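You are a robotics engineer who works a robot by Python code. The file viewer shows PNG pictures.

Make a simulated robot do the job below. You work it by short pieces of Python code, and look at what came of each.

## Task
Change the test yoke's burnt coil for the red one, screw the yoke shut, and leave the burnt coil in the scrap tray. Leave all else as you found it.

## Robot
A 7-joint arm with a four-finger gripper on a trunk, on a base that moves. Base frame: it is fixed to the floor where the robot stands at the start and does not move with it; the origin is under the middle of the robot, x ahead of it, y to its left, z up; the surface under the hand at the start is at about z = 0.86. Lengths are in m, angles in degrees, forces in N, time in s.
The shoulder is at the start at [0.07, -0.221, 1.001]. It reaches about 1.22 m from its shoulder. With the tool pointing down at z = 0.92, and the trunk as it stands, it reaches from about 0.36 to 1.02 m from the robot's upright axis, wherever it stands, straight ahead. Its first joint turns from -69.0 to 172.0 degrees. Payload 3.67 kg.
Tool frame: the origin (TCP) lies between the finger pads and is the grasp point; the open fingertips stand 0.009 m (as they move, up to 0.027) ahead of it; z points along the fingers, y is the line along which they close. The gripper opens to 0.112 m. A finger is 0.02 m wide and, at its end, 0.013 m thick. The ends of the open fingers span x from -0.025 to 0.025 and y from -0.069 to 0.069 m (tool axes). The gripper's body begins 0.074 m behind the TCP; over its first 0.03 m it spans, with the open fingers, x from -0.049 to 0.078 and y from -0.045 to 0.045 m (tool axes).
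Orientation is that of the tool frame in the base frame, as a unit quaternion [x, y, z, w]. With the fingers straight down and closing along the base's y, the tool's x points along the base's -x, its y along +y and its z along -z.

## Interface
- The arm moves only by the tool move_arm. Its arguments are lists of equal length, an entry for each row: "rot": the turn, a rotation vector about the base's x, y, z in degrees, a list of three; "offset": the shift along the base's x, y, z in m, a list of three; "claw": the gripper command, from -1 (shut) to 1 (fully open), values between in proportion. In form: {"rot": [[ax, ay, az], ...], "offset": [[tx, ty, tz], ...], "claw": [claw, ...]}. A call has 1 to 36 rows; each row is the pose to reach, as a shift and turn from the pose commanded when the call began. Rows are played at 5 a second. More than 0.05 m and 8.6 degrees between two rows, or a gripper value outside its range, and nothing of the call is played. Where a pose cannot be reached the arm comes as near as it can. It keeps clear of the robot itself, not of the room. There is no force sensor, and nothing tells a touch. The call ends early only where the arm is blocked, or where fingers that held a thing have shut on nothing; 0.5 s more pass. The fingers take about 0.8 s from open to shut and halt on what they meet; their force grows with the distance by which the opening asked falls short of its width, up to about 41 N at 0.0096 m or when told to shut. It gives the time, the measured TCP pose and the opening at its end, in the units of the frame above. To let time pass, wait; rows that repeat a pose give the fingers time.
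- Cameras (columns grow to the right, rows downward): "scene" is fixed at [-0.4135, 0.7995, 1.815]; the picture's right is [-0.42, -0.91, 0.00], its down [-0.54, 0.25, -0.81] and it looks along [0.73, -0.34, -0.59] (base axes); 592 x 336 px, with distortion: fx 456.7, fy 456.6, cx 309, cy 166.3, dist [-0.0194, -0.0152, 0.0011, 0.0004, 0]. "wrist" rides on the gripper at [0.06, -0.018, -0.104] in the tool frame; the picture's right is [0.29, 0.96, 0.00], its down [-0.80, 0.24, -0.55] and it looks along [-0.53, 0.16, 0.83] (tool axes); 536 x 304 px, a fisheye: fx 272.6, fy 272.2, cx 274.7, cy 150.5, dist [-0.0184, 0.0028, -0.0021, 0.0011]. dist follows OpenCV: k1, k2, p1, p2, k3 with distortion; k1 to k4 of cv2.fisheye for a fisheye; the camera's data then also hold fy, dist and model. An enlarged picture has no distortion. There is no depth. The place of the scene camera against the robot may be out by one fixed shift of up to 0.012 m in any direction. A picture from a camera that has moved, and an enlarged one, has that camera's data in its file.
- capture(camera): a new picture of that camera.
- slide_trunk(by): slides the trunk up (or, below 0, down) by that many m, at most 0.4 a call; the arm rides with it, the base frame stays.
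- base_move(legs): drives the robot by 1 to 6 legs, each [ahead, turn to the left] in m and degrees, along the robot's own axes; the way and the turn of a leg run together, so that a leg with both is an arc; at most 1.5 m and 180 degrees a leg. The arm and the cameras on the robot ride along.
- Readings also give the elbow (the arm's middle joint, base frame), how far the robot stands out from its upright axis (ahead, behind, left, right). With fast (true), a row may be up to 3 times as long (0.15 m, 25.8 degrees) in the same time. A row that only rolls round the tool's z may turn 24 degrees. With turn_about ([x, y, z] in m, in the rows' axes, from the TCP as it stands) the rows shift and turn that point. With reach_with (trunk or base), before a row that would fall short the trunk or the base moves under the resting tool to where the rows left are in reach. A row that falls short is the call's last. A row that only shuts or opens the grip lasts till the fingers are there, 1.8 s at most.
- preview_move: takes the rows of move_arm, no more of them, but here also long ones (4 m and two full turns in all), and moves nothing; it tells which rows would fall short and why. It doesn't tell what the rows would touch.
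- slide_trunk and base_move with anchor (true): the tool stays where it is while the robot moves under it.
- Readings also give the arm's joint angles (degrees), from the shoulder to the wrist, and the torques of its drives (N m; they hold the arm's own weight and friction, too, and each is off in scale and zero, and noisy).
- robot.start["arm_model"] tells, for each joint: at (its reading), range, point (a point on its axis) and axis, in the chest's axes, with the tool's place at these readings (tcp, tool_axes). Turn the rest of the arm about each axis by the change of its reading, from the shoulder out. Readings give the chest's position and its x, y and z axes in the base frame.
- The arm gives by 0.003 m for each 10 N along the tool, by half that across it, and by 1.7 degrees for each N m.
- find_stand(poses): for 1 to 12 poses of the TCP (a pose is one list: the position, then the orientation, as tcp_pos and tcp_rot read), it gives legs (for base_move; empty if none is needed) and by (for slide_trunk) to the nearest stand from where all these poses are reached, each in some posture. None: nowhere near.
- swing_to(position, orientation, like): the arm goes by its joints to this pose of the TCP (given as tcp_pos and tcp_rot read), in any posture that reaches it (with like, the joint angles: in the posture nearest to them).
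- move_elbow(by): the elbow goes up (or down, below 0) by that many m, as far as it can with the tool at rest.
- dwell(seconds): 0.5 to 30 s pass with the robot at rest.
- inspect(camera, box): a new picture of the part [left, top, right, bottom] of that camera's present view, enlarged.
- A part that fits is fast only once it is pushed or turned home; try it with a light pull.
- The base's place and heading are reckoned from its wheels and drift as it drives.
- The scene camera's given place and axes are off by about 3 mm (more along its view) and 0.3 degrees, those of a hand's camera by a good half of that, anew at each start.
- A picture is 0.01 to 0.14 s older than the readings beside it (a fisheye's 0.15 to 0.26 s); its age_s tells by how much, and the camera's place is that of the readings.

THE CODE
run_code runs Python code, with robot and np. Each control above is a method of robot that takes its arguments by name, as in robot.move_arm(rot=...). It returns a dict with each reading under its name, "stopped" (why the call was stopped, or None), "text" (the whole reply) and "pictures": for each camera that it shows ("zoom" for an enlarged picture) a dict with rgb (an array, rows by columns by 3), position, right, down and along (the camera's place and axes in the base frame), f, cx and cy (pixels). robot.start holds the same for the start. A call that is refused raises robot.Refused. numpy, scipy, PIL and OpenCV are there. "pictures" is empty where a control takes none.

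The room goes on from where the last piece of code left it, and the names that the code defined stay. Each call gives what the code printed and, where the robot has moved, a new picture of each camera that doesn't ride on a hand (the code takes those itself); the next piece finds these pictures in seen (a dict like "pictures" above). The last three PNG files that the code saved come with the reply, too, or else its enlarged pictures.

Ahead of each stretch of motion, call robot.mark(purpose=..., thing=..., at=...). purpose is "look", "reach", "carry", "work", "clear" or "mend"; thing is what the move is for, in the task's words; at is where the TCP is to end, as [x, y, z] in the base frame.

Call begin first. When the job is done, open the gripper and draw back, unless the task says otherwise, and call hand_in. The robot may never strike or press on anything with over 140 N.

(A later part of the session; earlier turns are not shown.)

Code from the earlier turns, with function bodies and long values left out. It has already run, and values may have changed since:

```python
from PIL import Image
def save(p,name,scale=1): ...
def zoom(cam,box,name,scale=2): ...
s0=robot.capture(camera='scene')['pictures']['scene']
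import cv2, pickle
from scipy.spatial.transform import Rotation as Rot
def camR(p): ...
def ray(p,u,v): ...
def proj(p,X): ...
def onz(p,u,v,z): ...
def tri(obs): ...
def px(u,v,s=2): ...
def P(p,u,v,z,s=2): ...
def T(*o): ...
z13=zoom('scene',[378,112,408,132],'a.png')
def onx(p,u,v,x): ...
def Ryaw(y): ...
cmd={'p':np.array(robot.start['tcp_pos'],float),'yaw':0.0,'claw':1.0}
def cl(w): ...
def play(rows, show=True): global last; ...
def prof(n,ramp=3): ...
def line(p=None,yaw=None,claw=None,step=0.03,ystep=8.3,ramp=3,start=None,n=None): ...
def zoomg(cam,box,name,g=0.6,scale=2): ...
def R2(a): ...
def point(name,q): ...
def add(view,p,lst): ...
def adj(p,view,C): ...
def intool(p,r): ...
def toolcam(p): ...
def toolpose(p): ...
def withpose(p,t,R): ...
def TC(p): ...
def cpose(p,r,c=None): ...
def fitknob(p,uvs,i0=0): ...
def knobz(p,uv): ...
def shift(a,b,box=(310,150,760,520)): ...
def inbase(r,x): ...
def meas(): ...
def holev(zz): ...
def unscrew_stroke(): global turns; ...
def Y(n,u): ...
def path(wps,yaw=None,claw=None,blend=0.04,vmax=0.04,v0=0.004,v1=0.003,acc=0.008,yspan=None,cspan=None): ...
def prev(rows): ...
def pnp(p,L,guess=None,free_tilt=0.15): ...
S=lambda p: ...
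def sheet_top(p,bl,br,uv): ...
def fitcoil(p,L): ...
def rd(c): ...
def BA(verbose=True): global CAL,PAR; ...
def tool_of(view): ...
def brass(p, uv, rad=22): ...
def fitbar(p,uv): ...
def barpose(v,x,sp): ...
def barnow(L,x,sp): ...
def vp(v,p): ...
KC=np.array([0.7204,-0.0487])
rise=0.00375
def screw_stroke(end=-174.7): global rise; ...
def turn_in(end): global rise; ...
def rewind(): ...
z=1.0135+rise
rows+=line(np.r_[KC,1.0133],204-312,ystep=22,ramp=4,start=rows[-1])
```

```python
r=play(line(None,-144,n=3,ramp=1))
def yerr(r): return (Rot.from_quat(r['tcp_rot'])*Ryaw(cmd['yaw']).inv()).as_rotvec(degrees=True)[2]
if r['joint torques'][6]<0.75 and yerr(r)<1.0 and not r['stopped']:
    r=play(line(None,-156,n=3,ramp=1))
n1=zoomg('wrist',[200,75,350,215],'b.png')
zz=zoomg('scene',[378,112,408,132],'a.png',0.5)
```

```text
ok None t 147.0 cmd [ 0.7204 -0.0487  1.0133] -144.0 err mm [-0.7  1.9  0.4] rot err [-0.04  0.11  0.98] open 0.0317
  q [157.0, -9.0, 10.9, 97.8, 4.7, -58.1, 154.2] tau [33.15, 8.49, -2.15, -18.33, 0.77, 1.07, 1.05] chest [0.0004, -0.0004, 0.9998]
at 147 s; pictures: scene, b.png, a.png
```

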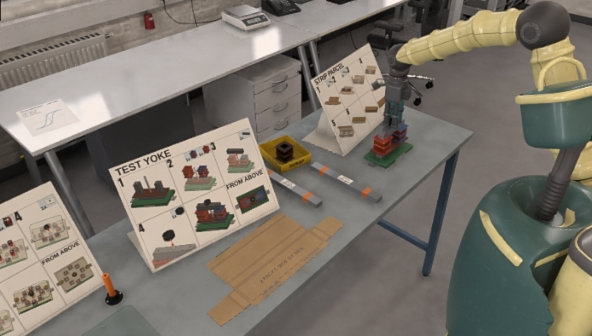

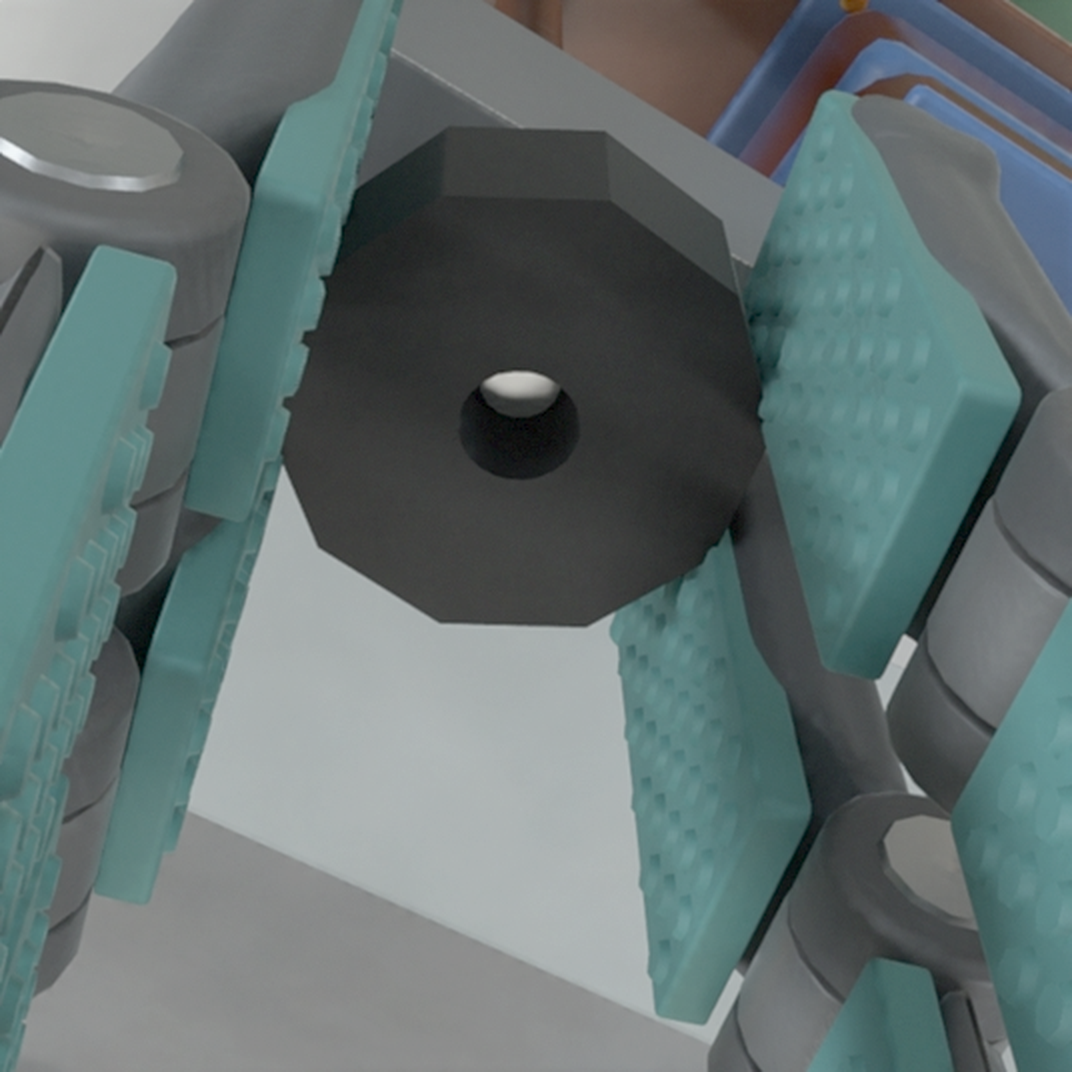

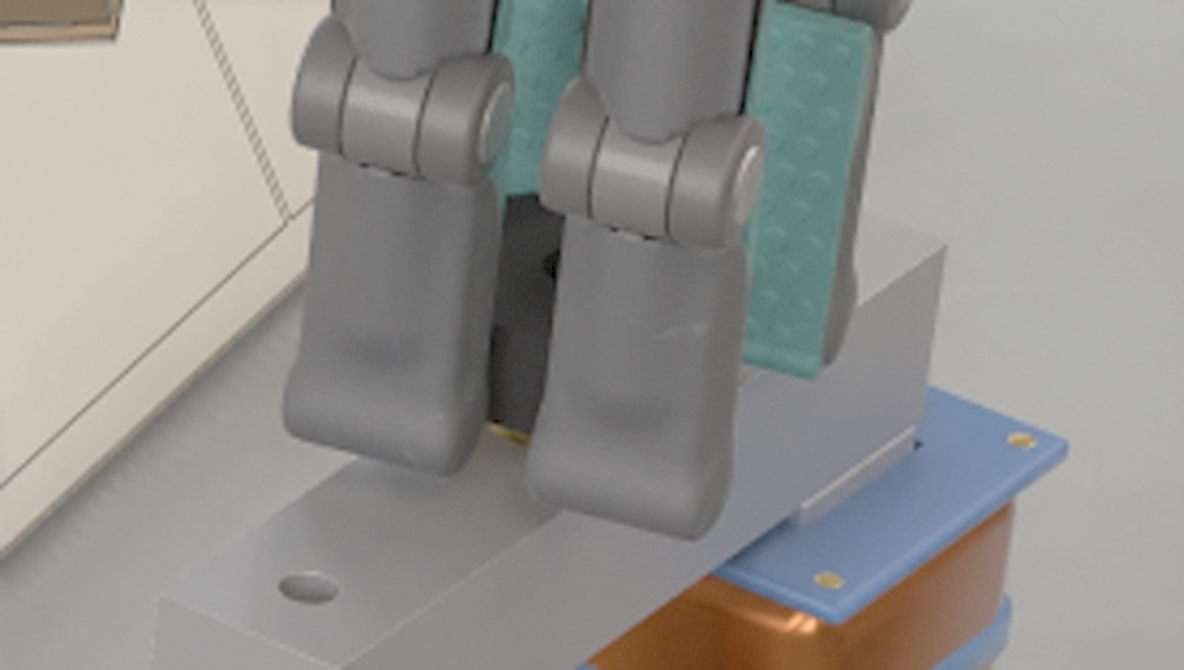

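```python
r=play(line(None,-148,n=3,ramp=1))
n1=zoomg('wrist',[200,75,350,215],'b.png')
```

```text
ok None t 147.7 cmd [ 0.7204 -0.0487  1.0133] -148.0 err mm [-0.7  1.9  0.4] rot err [0.19 0.17 1.46] open 0.0317
  q [157.1, -9.8, 10.2, 97.8, 5.9, -58.2, 156.5] tau [31.35, 11.83, -2.49, -18.68, 0.62, -0.84, 0.66] chest [0.0003, -0.0004, 0.9998]
at 148 s; pictures: scene, b.png
```

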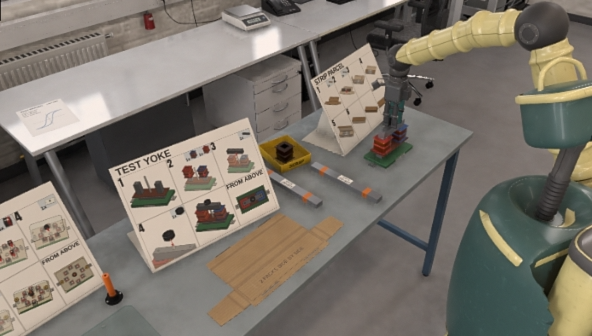

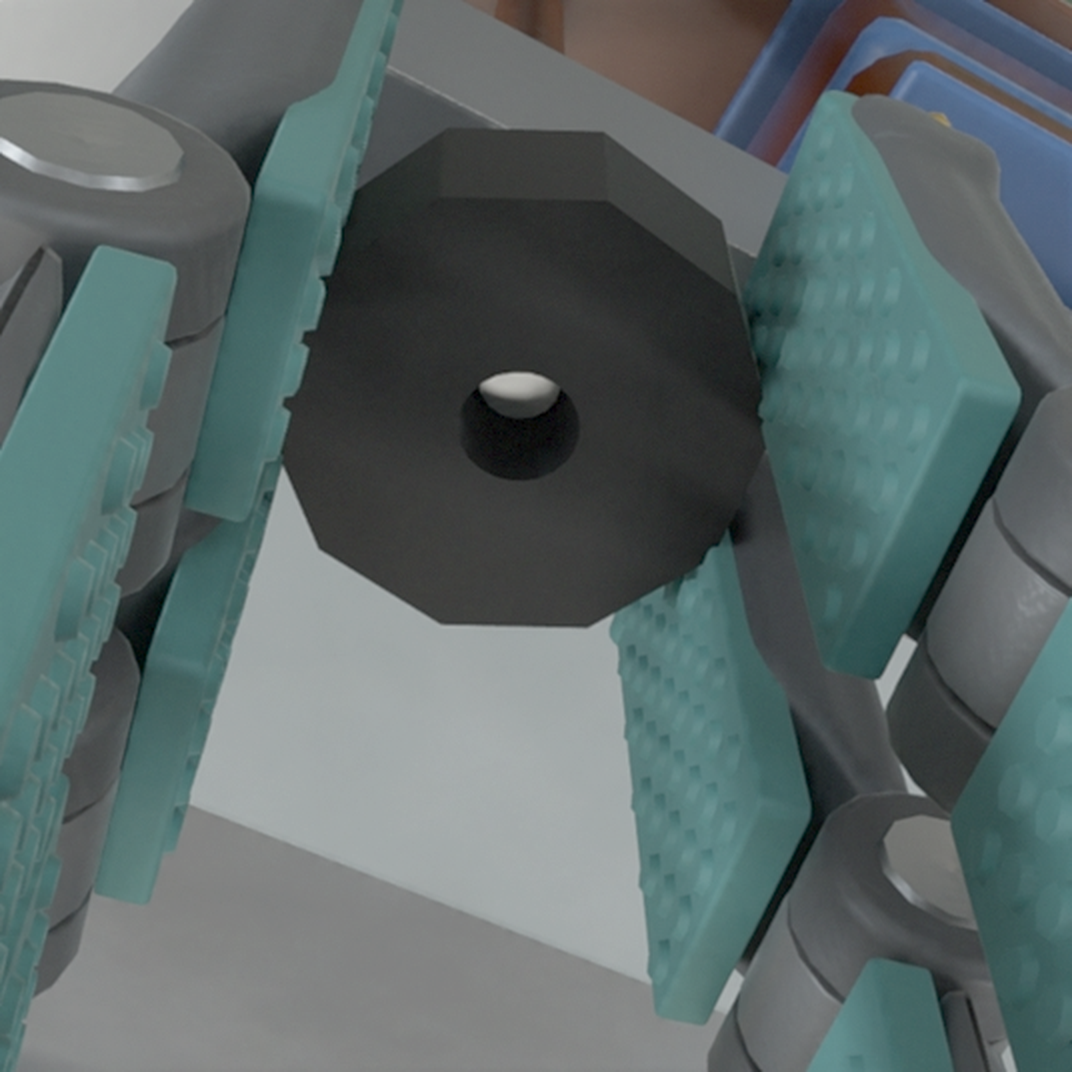

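```python
rows=line(None,-158.5,n=4,ramp=1)
if prev(rows): r=play(rows)
n1=zoomg('wrist',[200,75,350,215],'b.png')
print([l for l in last['text'].split('\n') if 'allow' in l])
```

```text
4 every row is in reach
ok None t 148.8 cmd [ 0.7204 -0.0487  1.0133] -158.5 err mm [-0.6  2.   0.4] rot err [0.16 0.38 1.82] open 0.0317
  q [157.5, -12.2, 7.9, 97.7, 9.7, -58.6, 163.7] tau [34.24, 8.72, -5.92, -19.43, 0.72, 1.22, 1.55] chest [0.0004, -0.0002, 0.9997]
["joints allow a turn about the tool's z of: [10.0, -360.0]"]
at 149 s; pictures: scene, b.png
```

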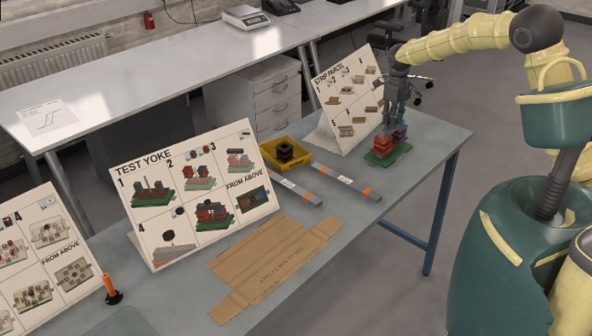

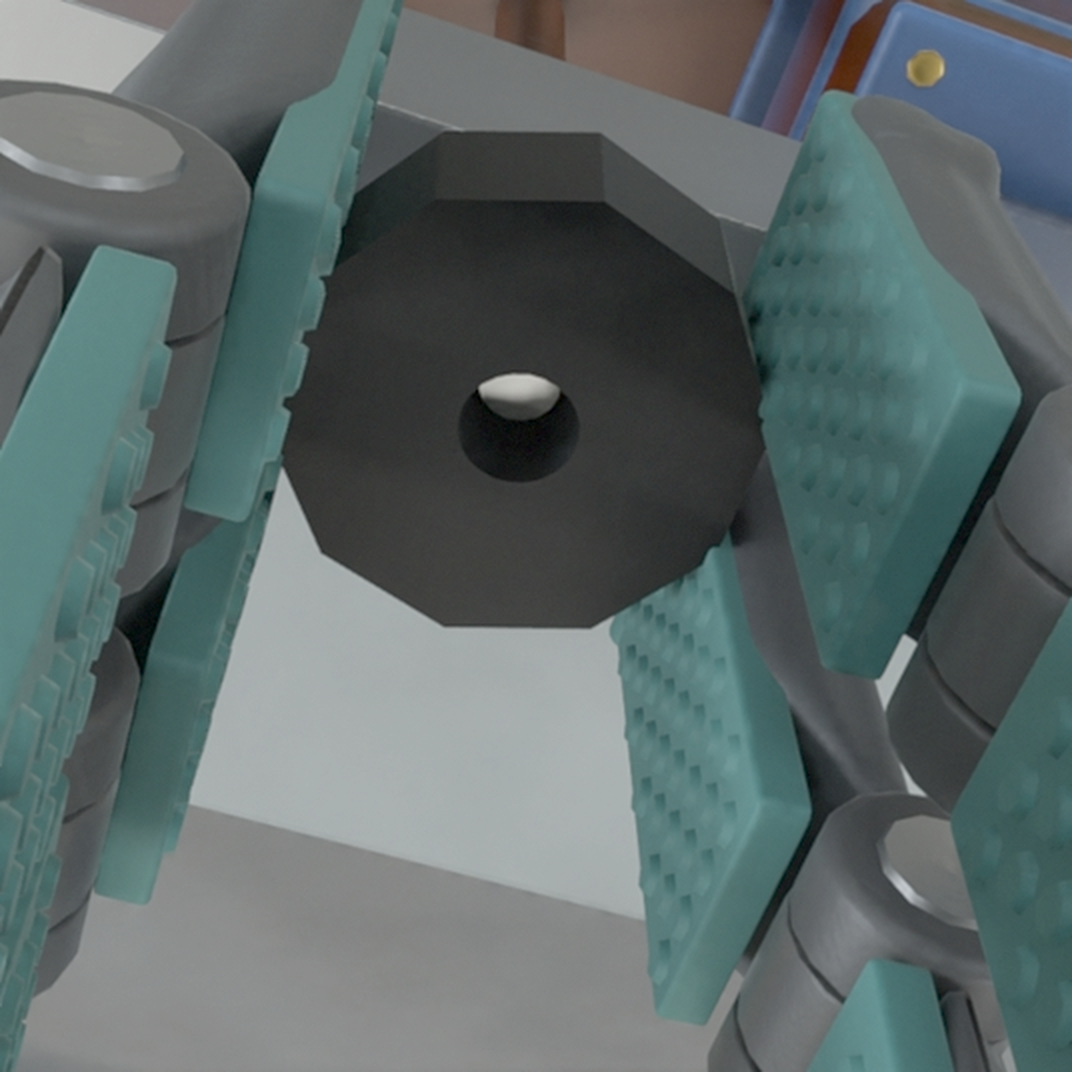

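```python
END=np.array([0.685,-0.11,1.135])
robot.mark(purpose='clear',thing="the yoke's knob",at=list(END))
play([(cmd['p'],-157.0,cl(0.055))])
rows=path([np.r_[KC,1.085],END],claw=1.0,yaw=-135,blend=[(0.035,0.04)],cspan=(0.02,0.0),yspan=(0.03,0.0),v1=0.006)
if prev(rows): play(rows)
zf=zoomg('scene',[378,112,408,132],'a.png',0.5); v=holev(zf); print(v,holev(z13),knobz(zf,(578,v)))
zoom('scene',[350,112,430,172],'b.png')
zoom('scene',[240,100,450,230],'c.png')
```

```text
ok None t 149.4 cmd [ 0.7204 -0.0487  1.0133] -157.0 err mm [1.6 1.7 1.3] rot err [-0.09 -0.14  0.07] open 0.0555
  q [157.6, -12.5, 7.8, 97.7, 9.7, -58.4, 163.9] tau [33.17, 10.87, -3.64, -17.46, 0.17, 0.03, 0.35] chest [0.0004, -0.0003, 0.9998]
10 every row is in reach
ok None t 151.9 cmd [ 0.685 -0.11   1.135] -135.0 err mm [ 2.2  0.8 -1. ] rot err [ 0.15 -0.06 -0.23] open 0.1108
  q [165.7, -2.6, 10.0, 96.6, 0.1, -68.8, 145.5] tau [27.27, 4.17, -1.24, -19.47, 0.17, -0.27, 0.39] chest [0.0004, -0.0002, 0.9999]
265.5 265.5 [-0.0634 -0.0852 -0.061 ]
at 152 s; pictures: scene, a.png, b.png, c.png
```

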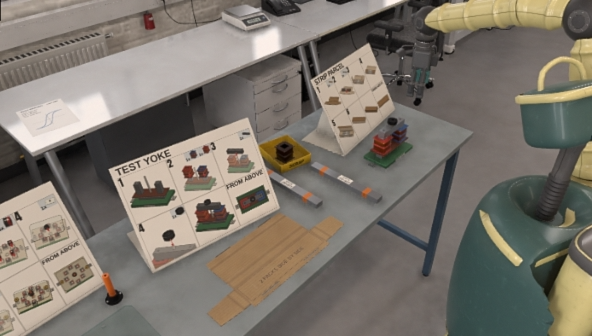

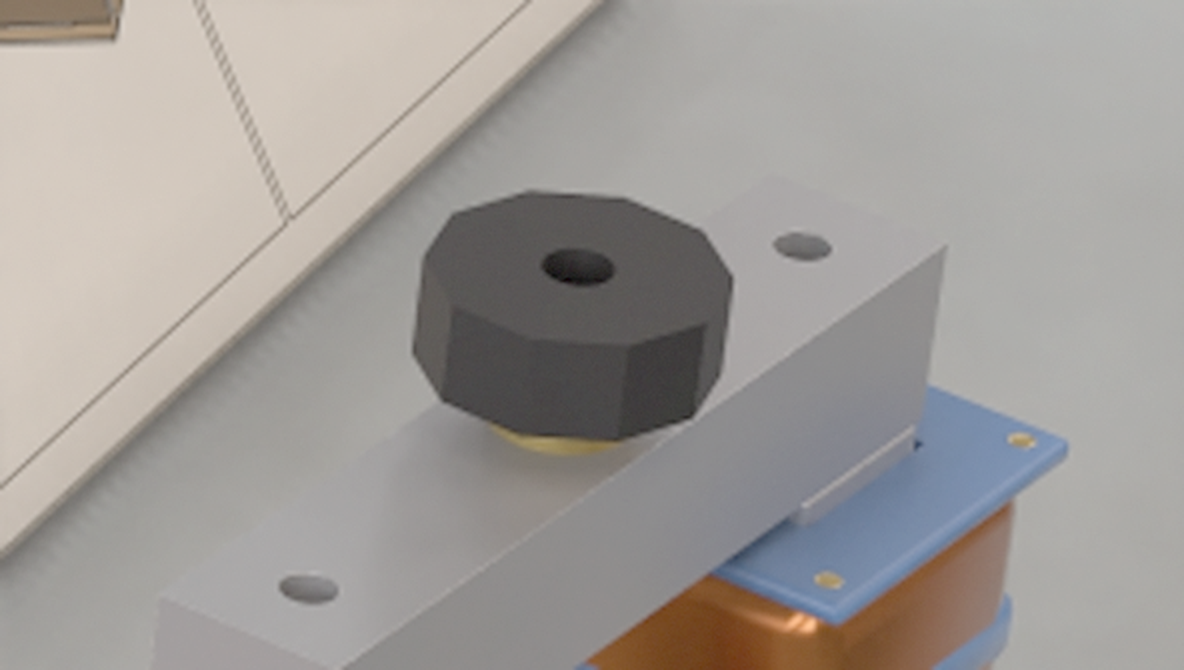

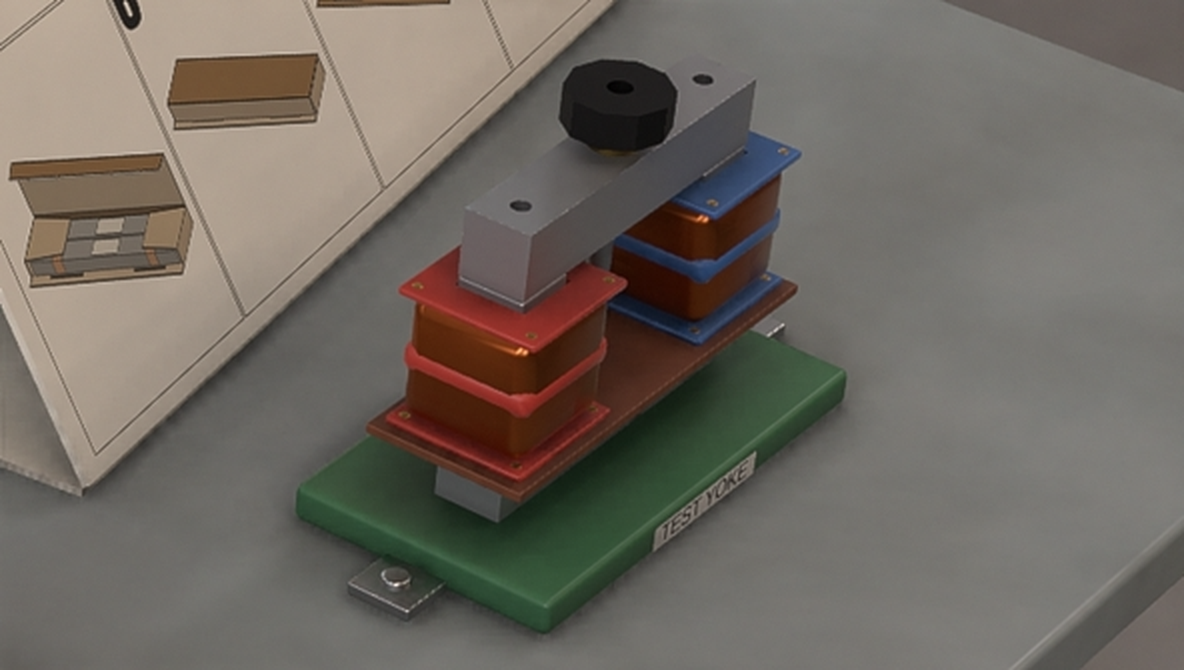

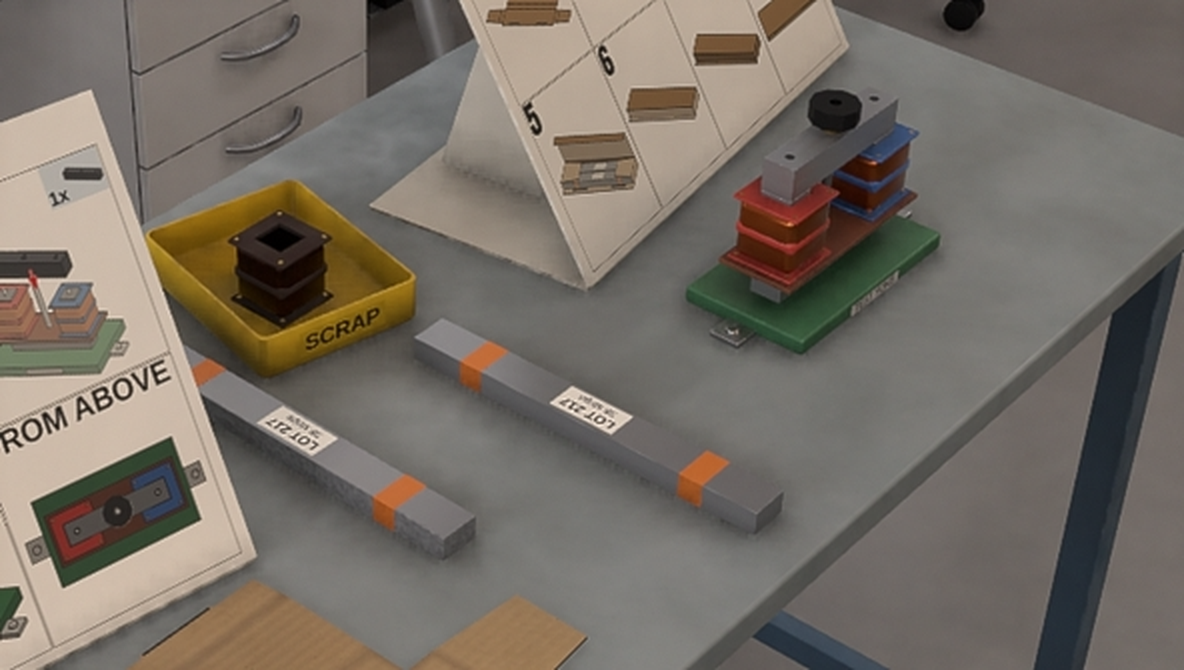

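```python
s1=robot.capture(camera='scene')['pictures']['scene']
d=np.abs(cv2.GaussianBlur(s1['rgb'],(3,3),0).astype(int)-cv2.GaussianBlur(s0['rgb'],(3,3),0)).max(2)
im=(s1['rgb']*0.6).astype(np.uint8); im[d>22]=[255,0,255]
Image.fromarray(im).resize((1184,672)).save('a.png')
```

```text
at 152 s; pictures: a.png
```

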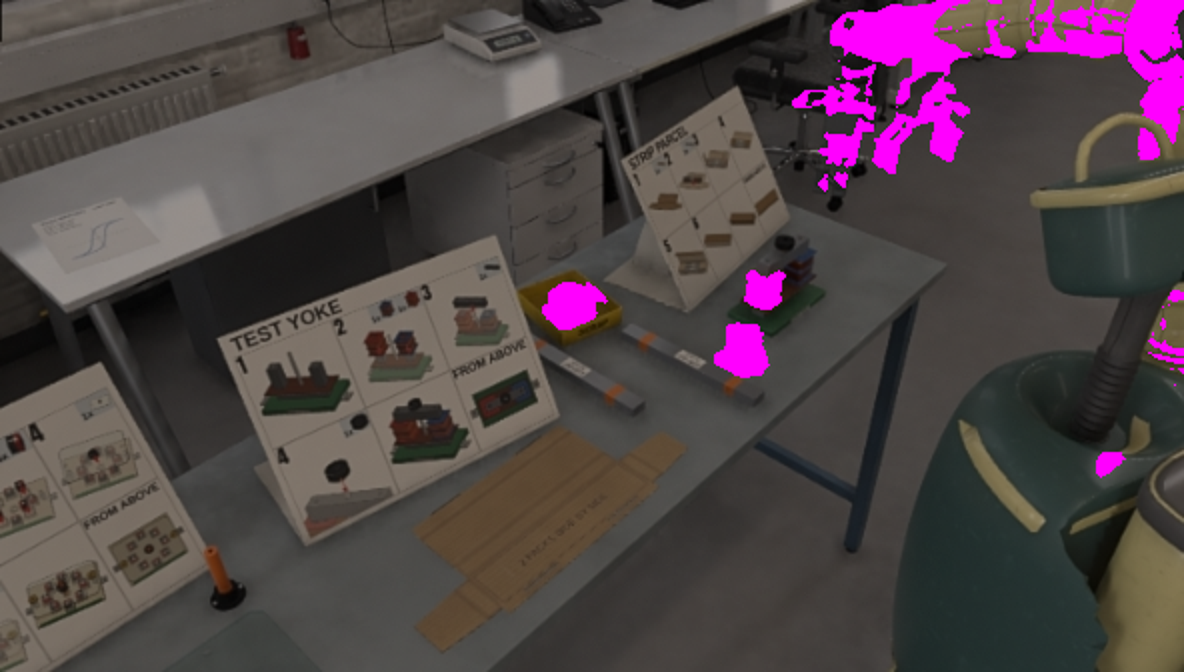

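Request:
hand_in()

```text
Handed in.
```

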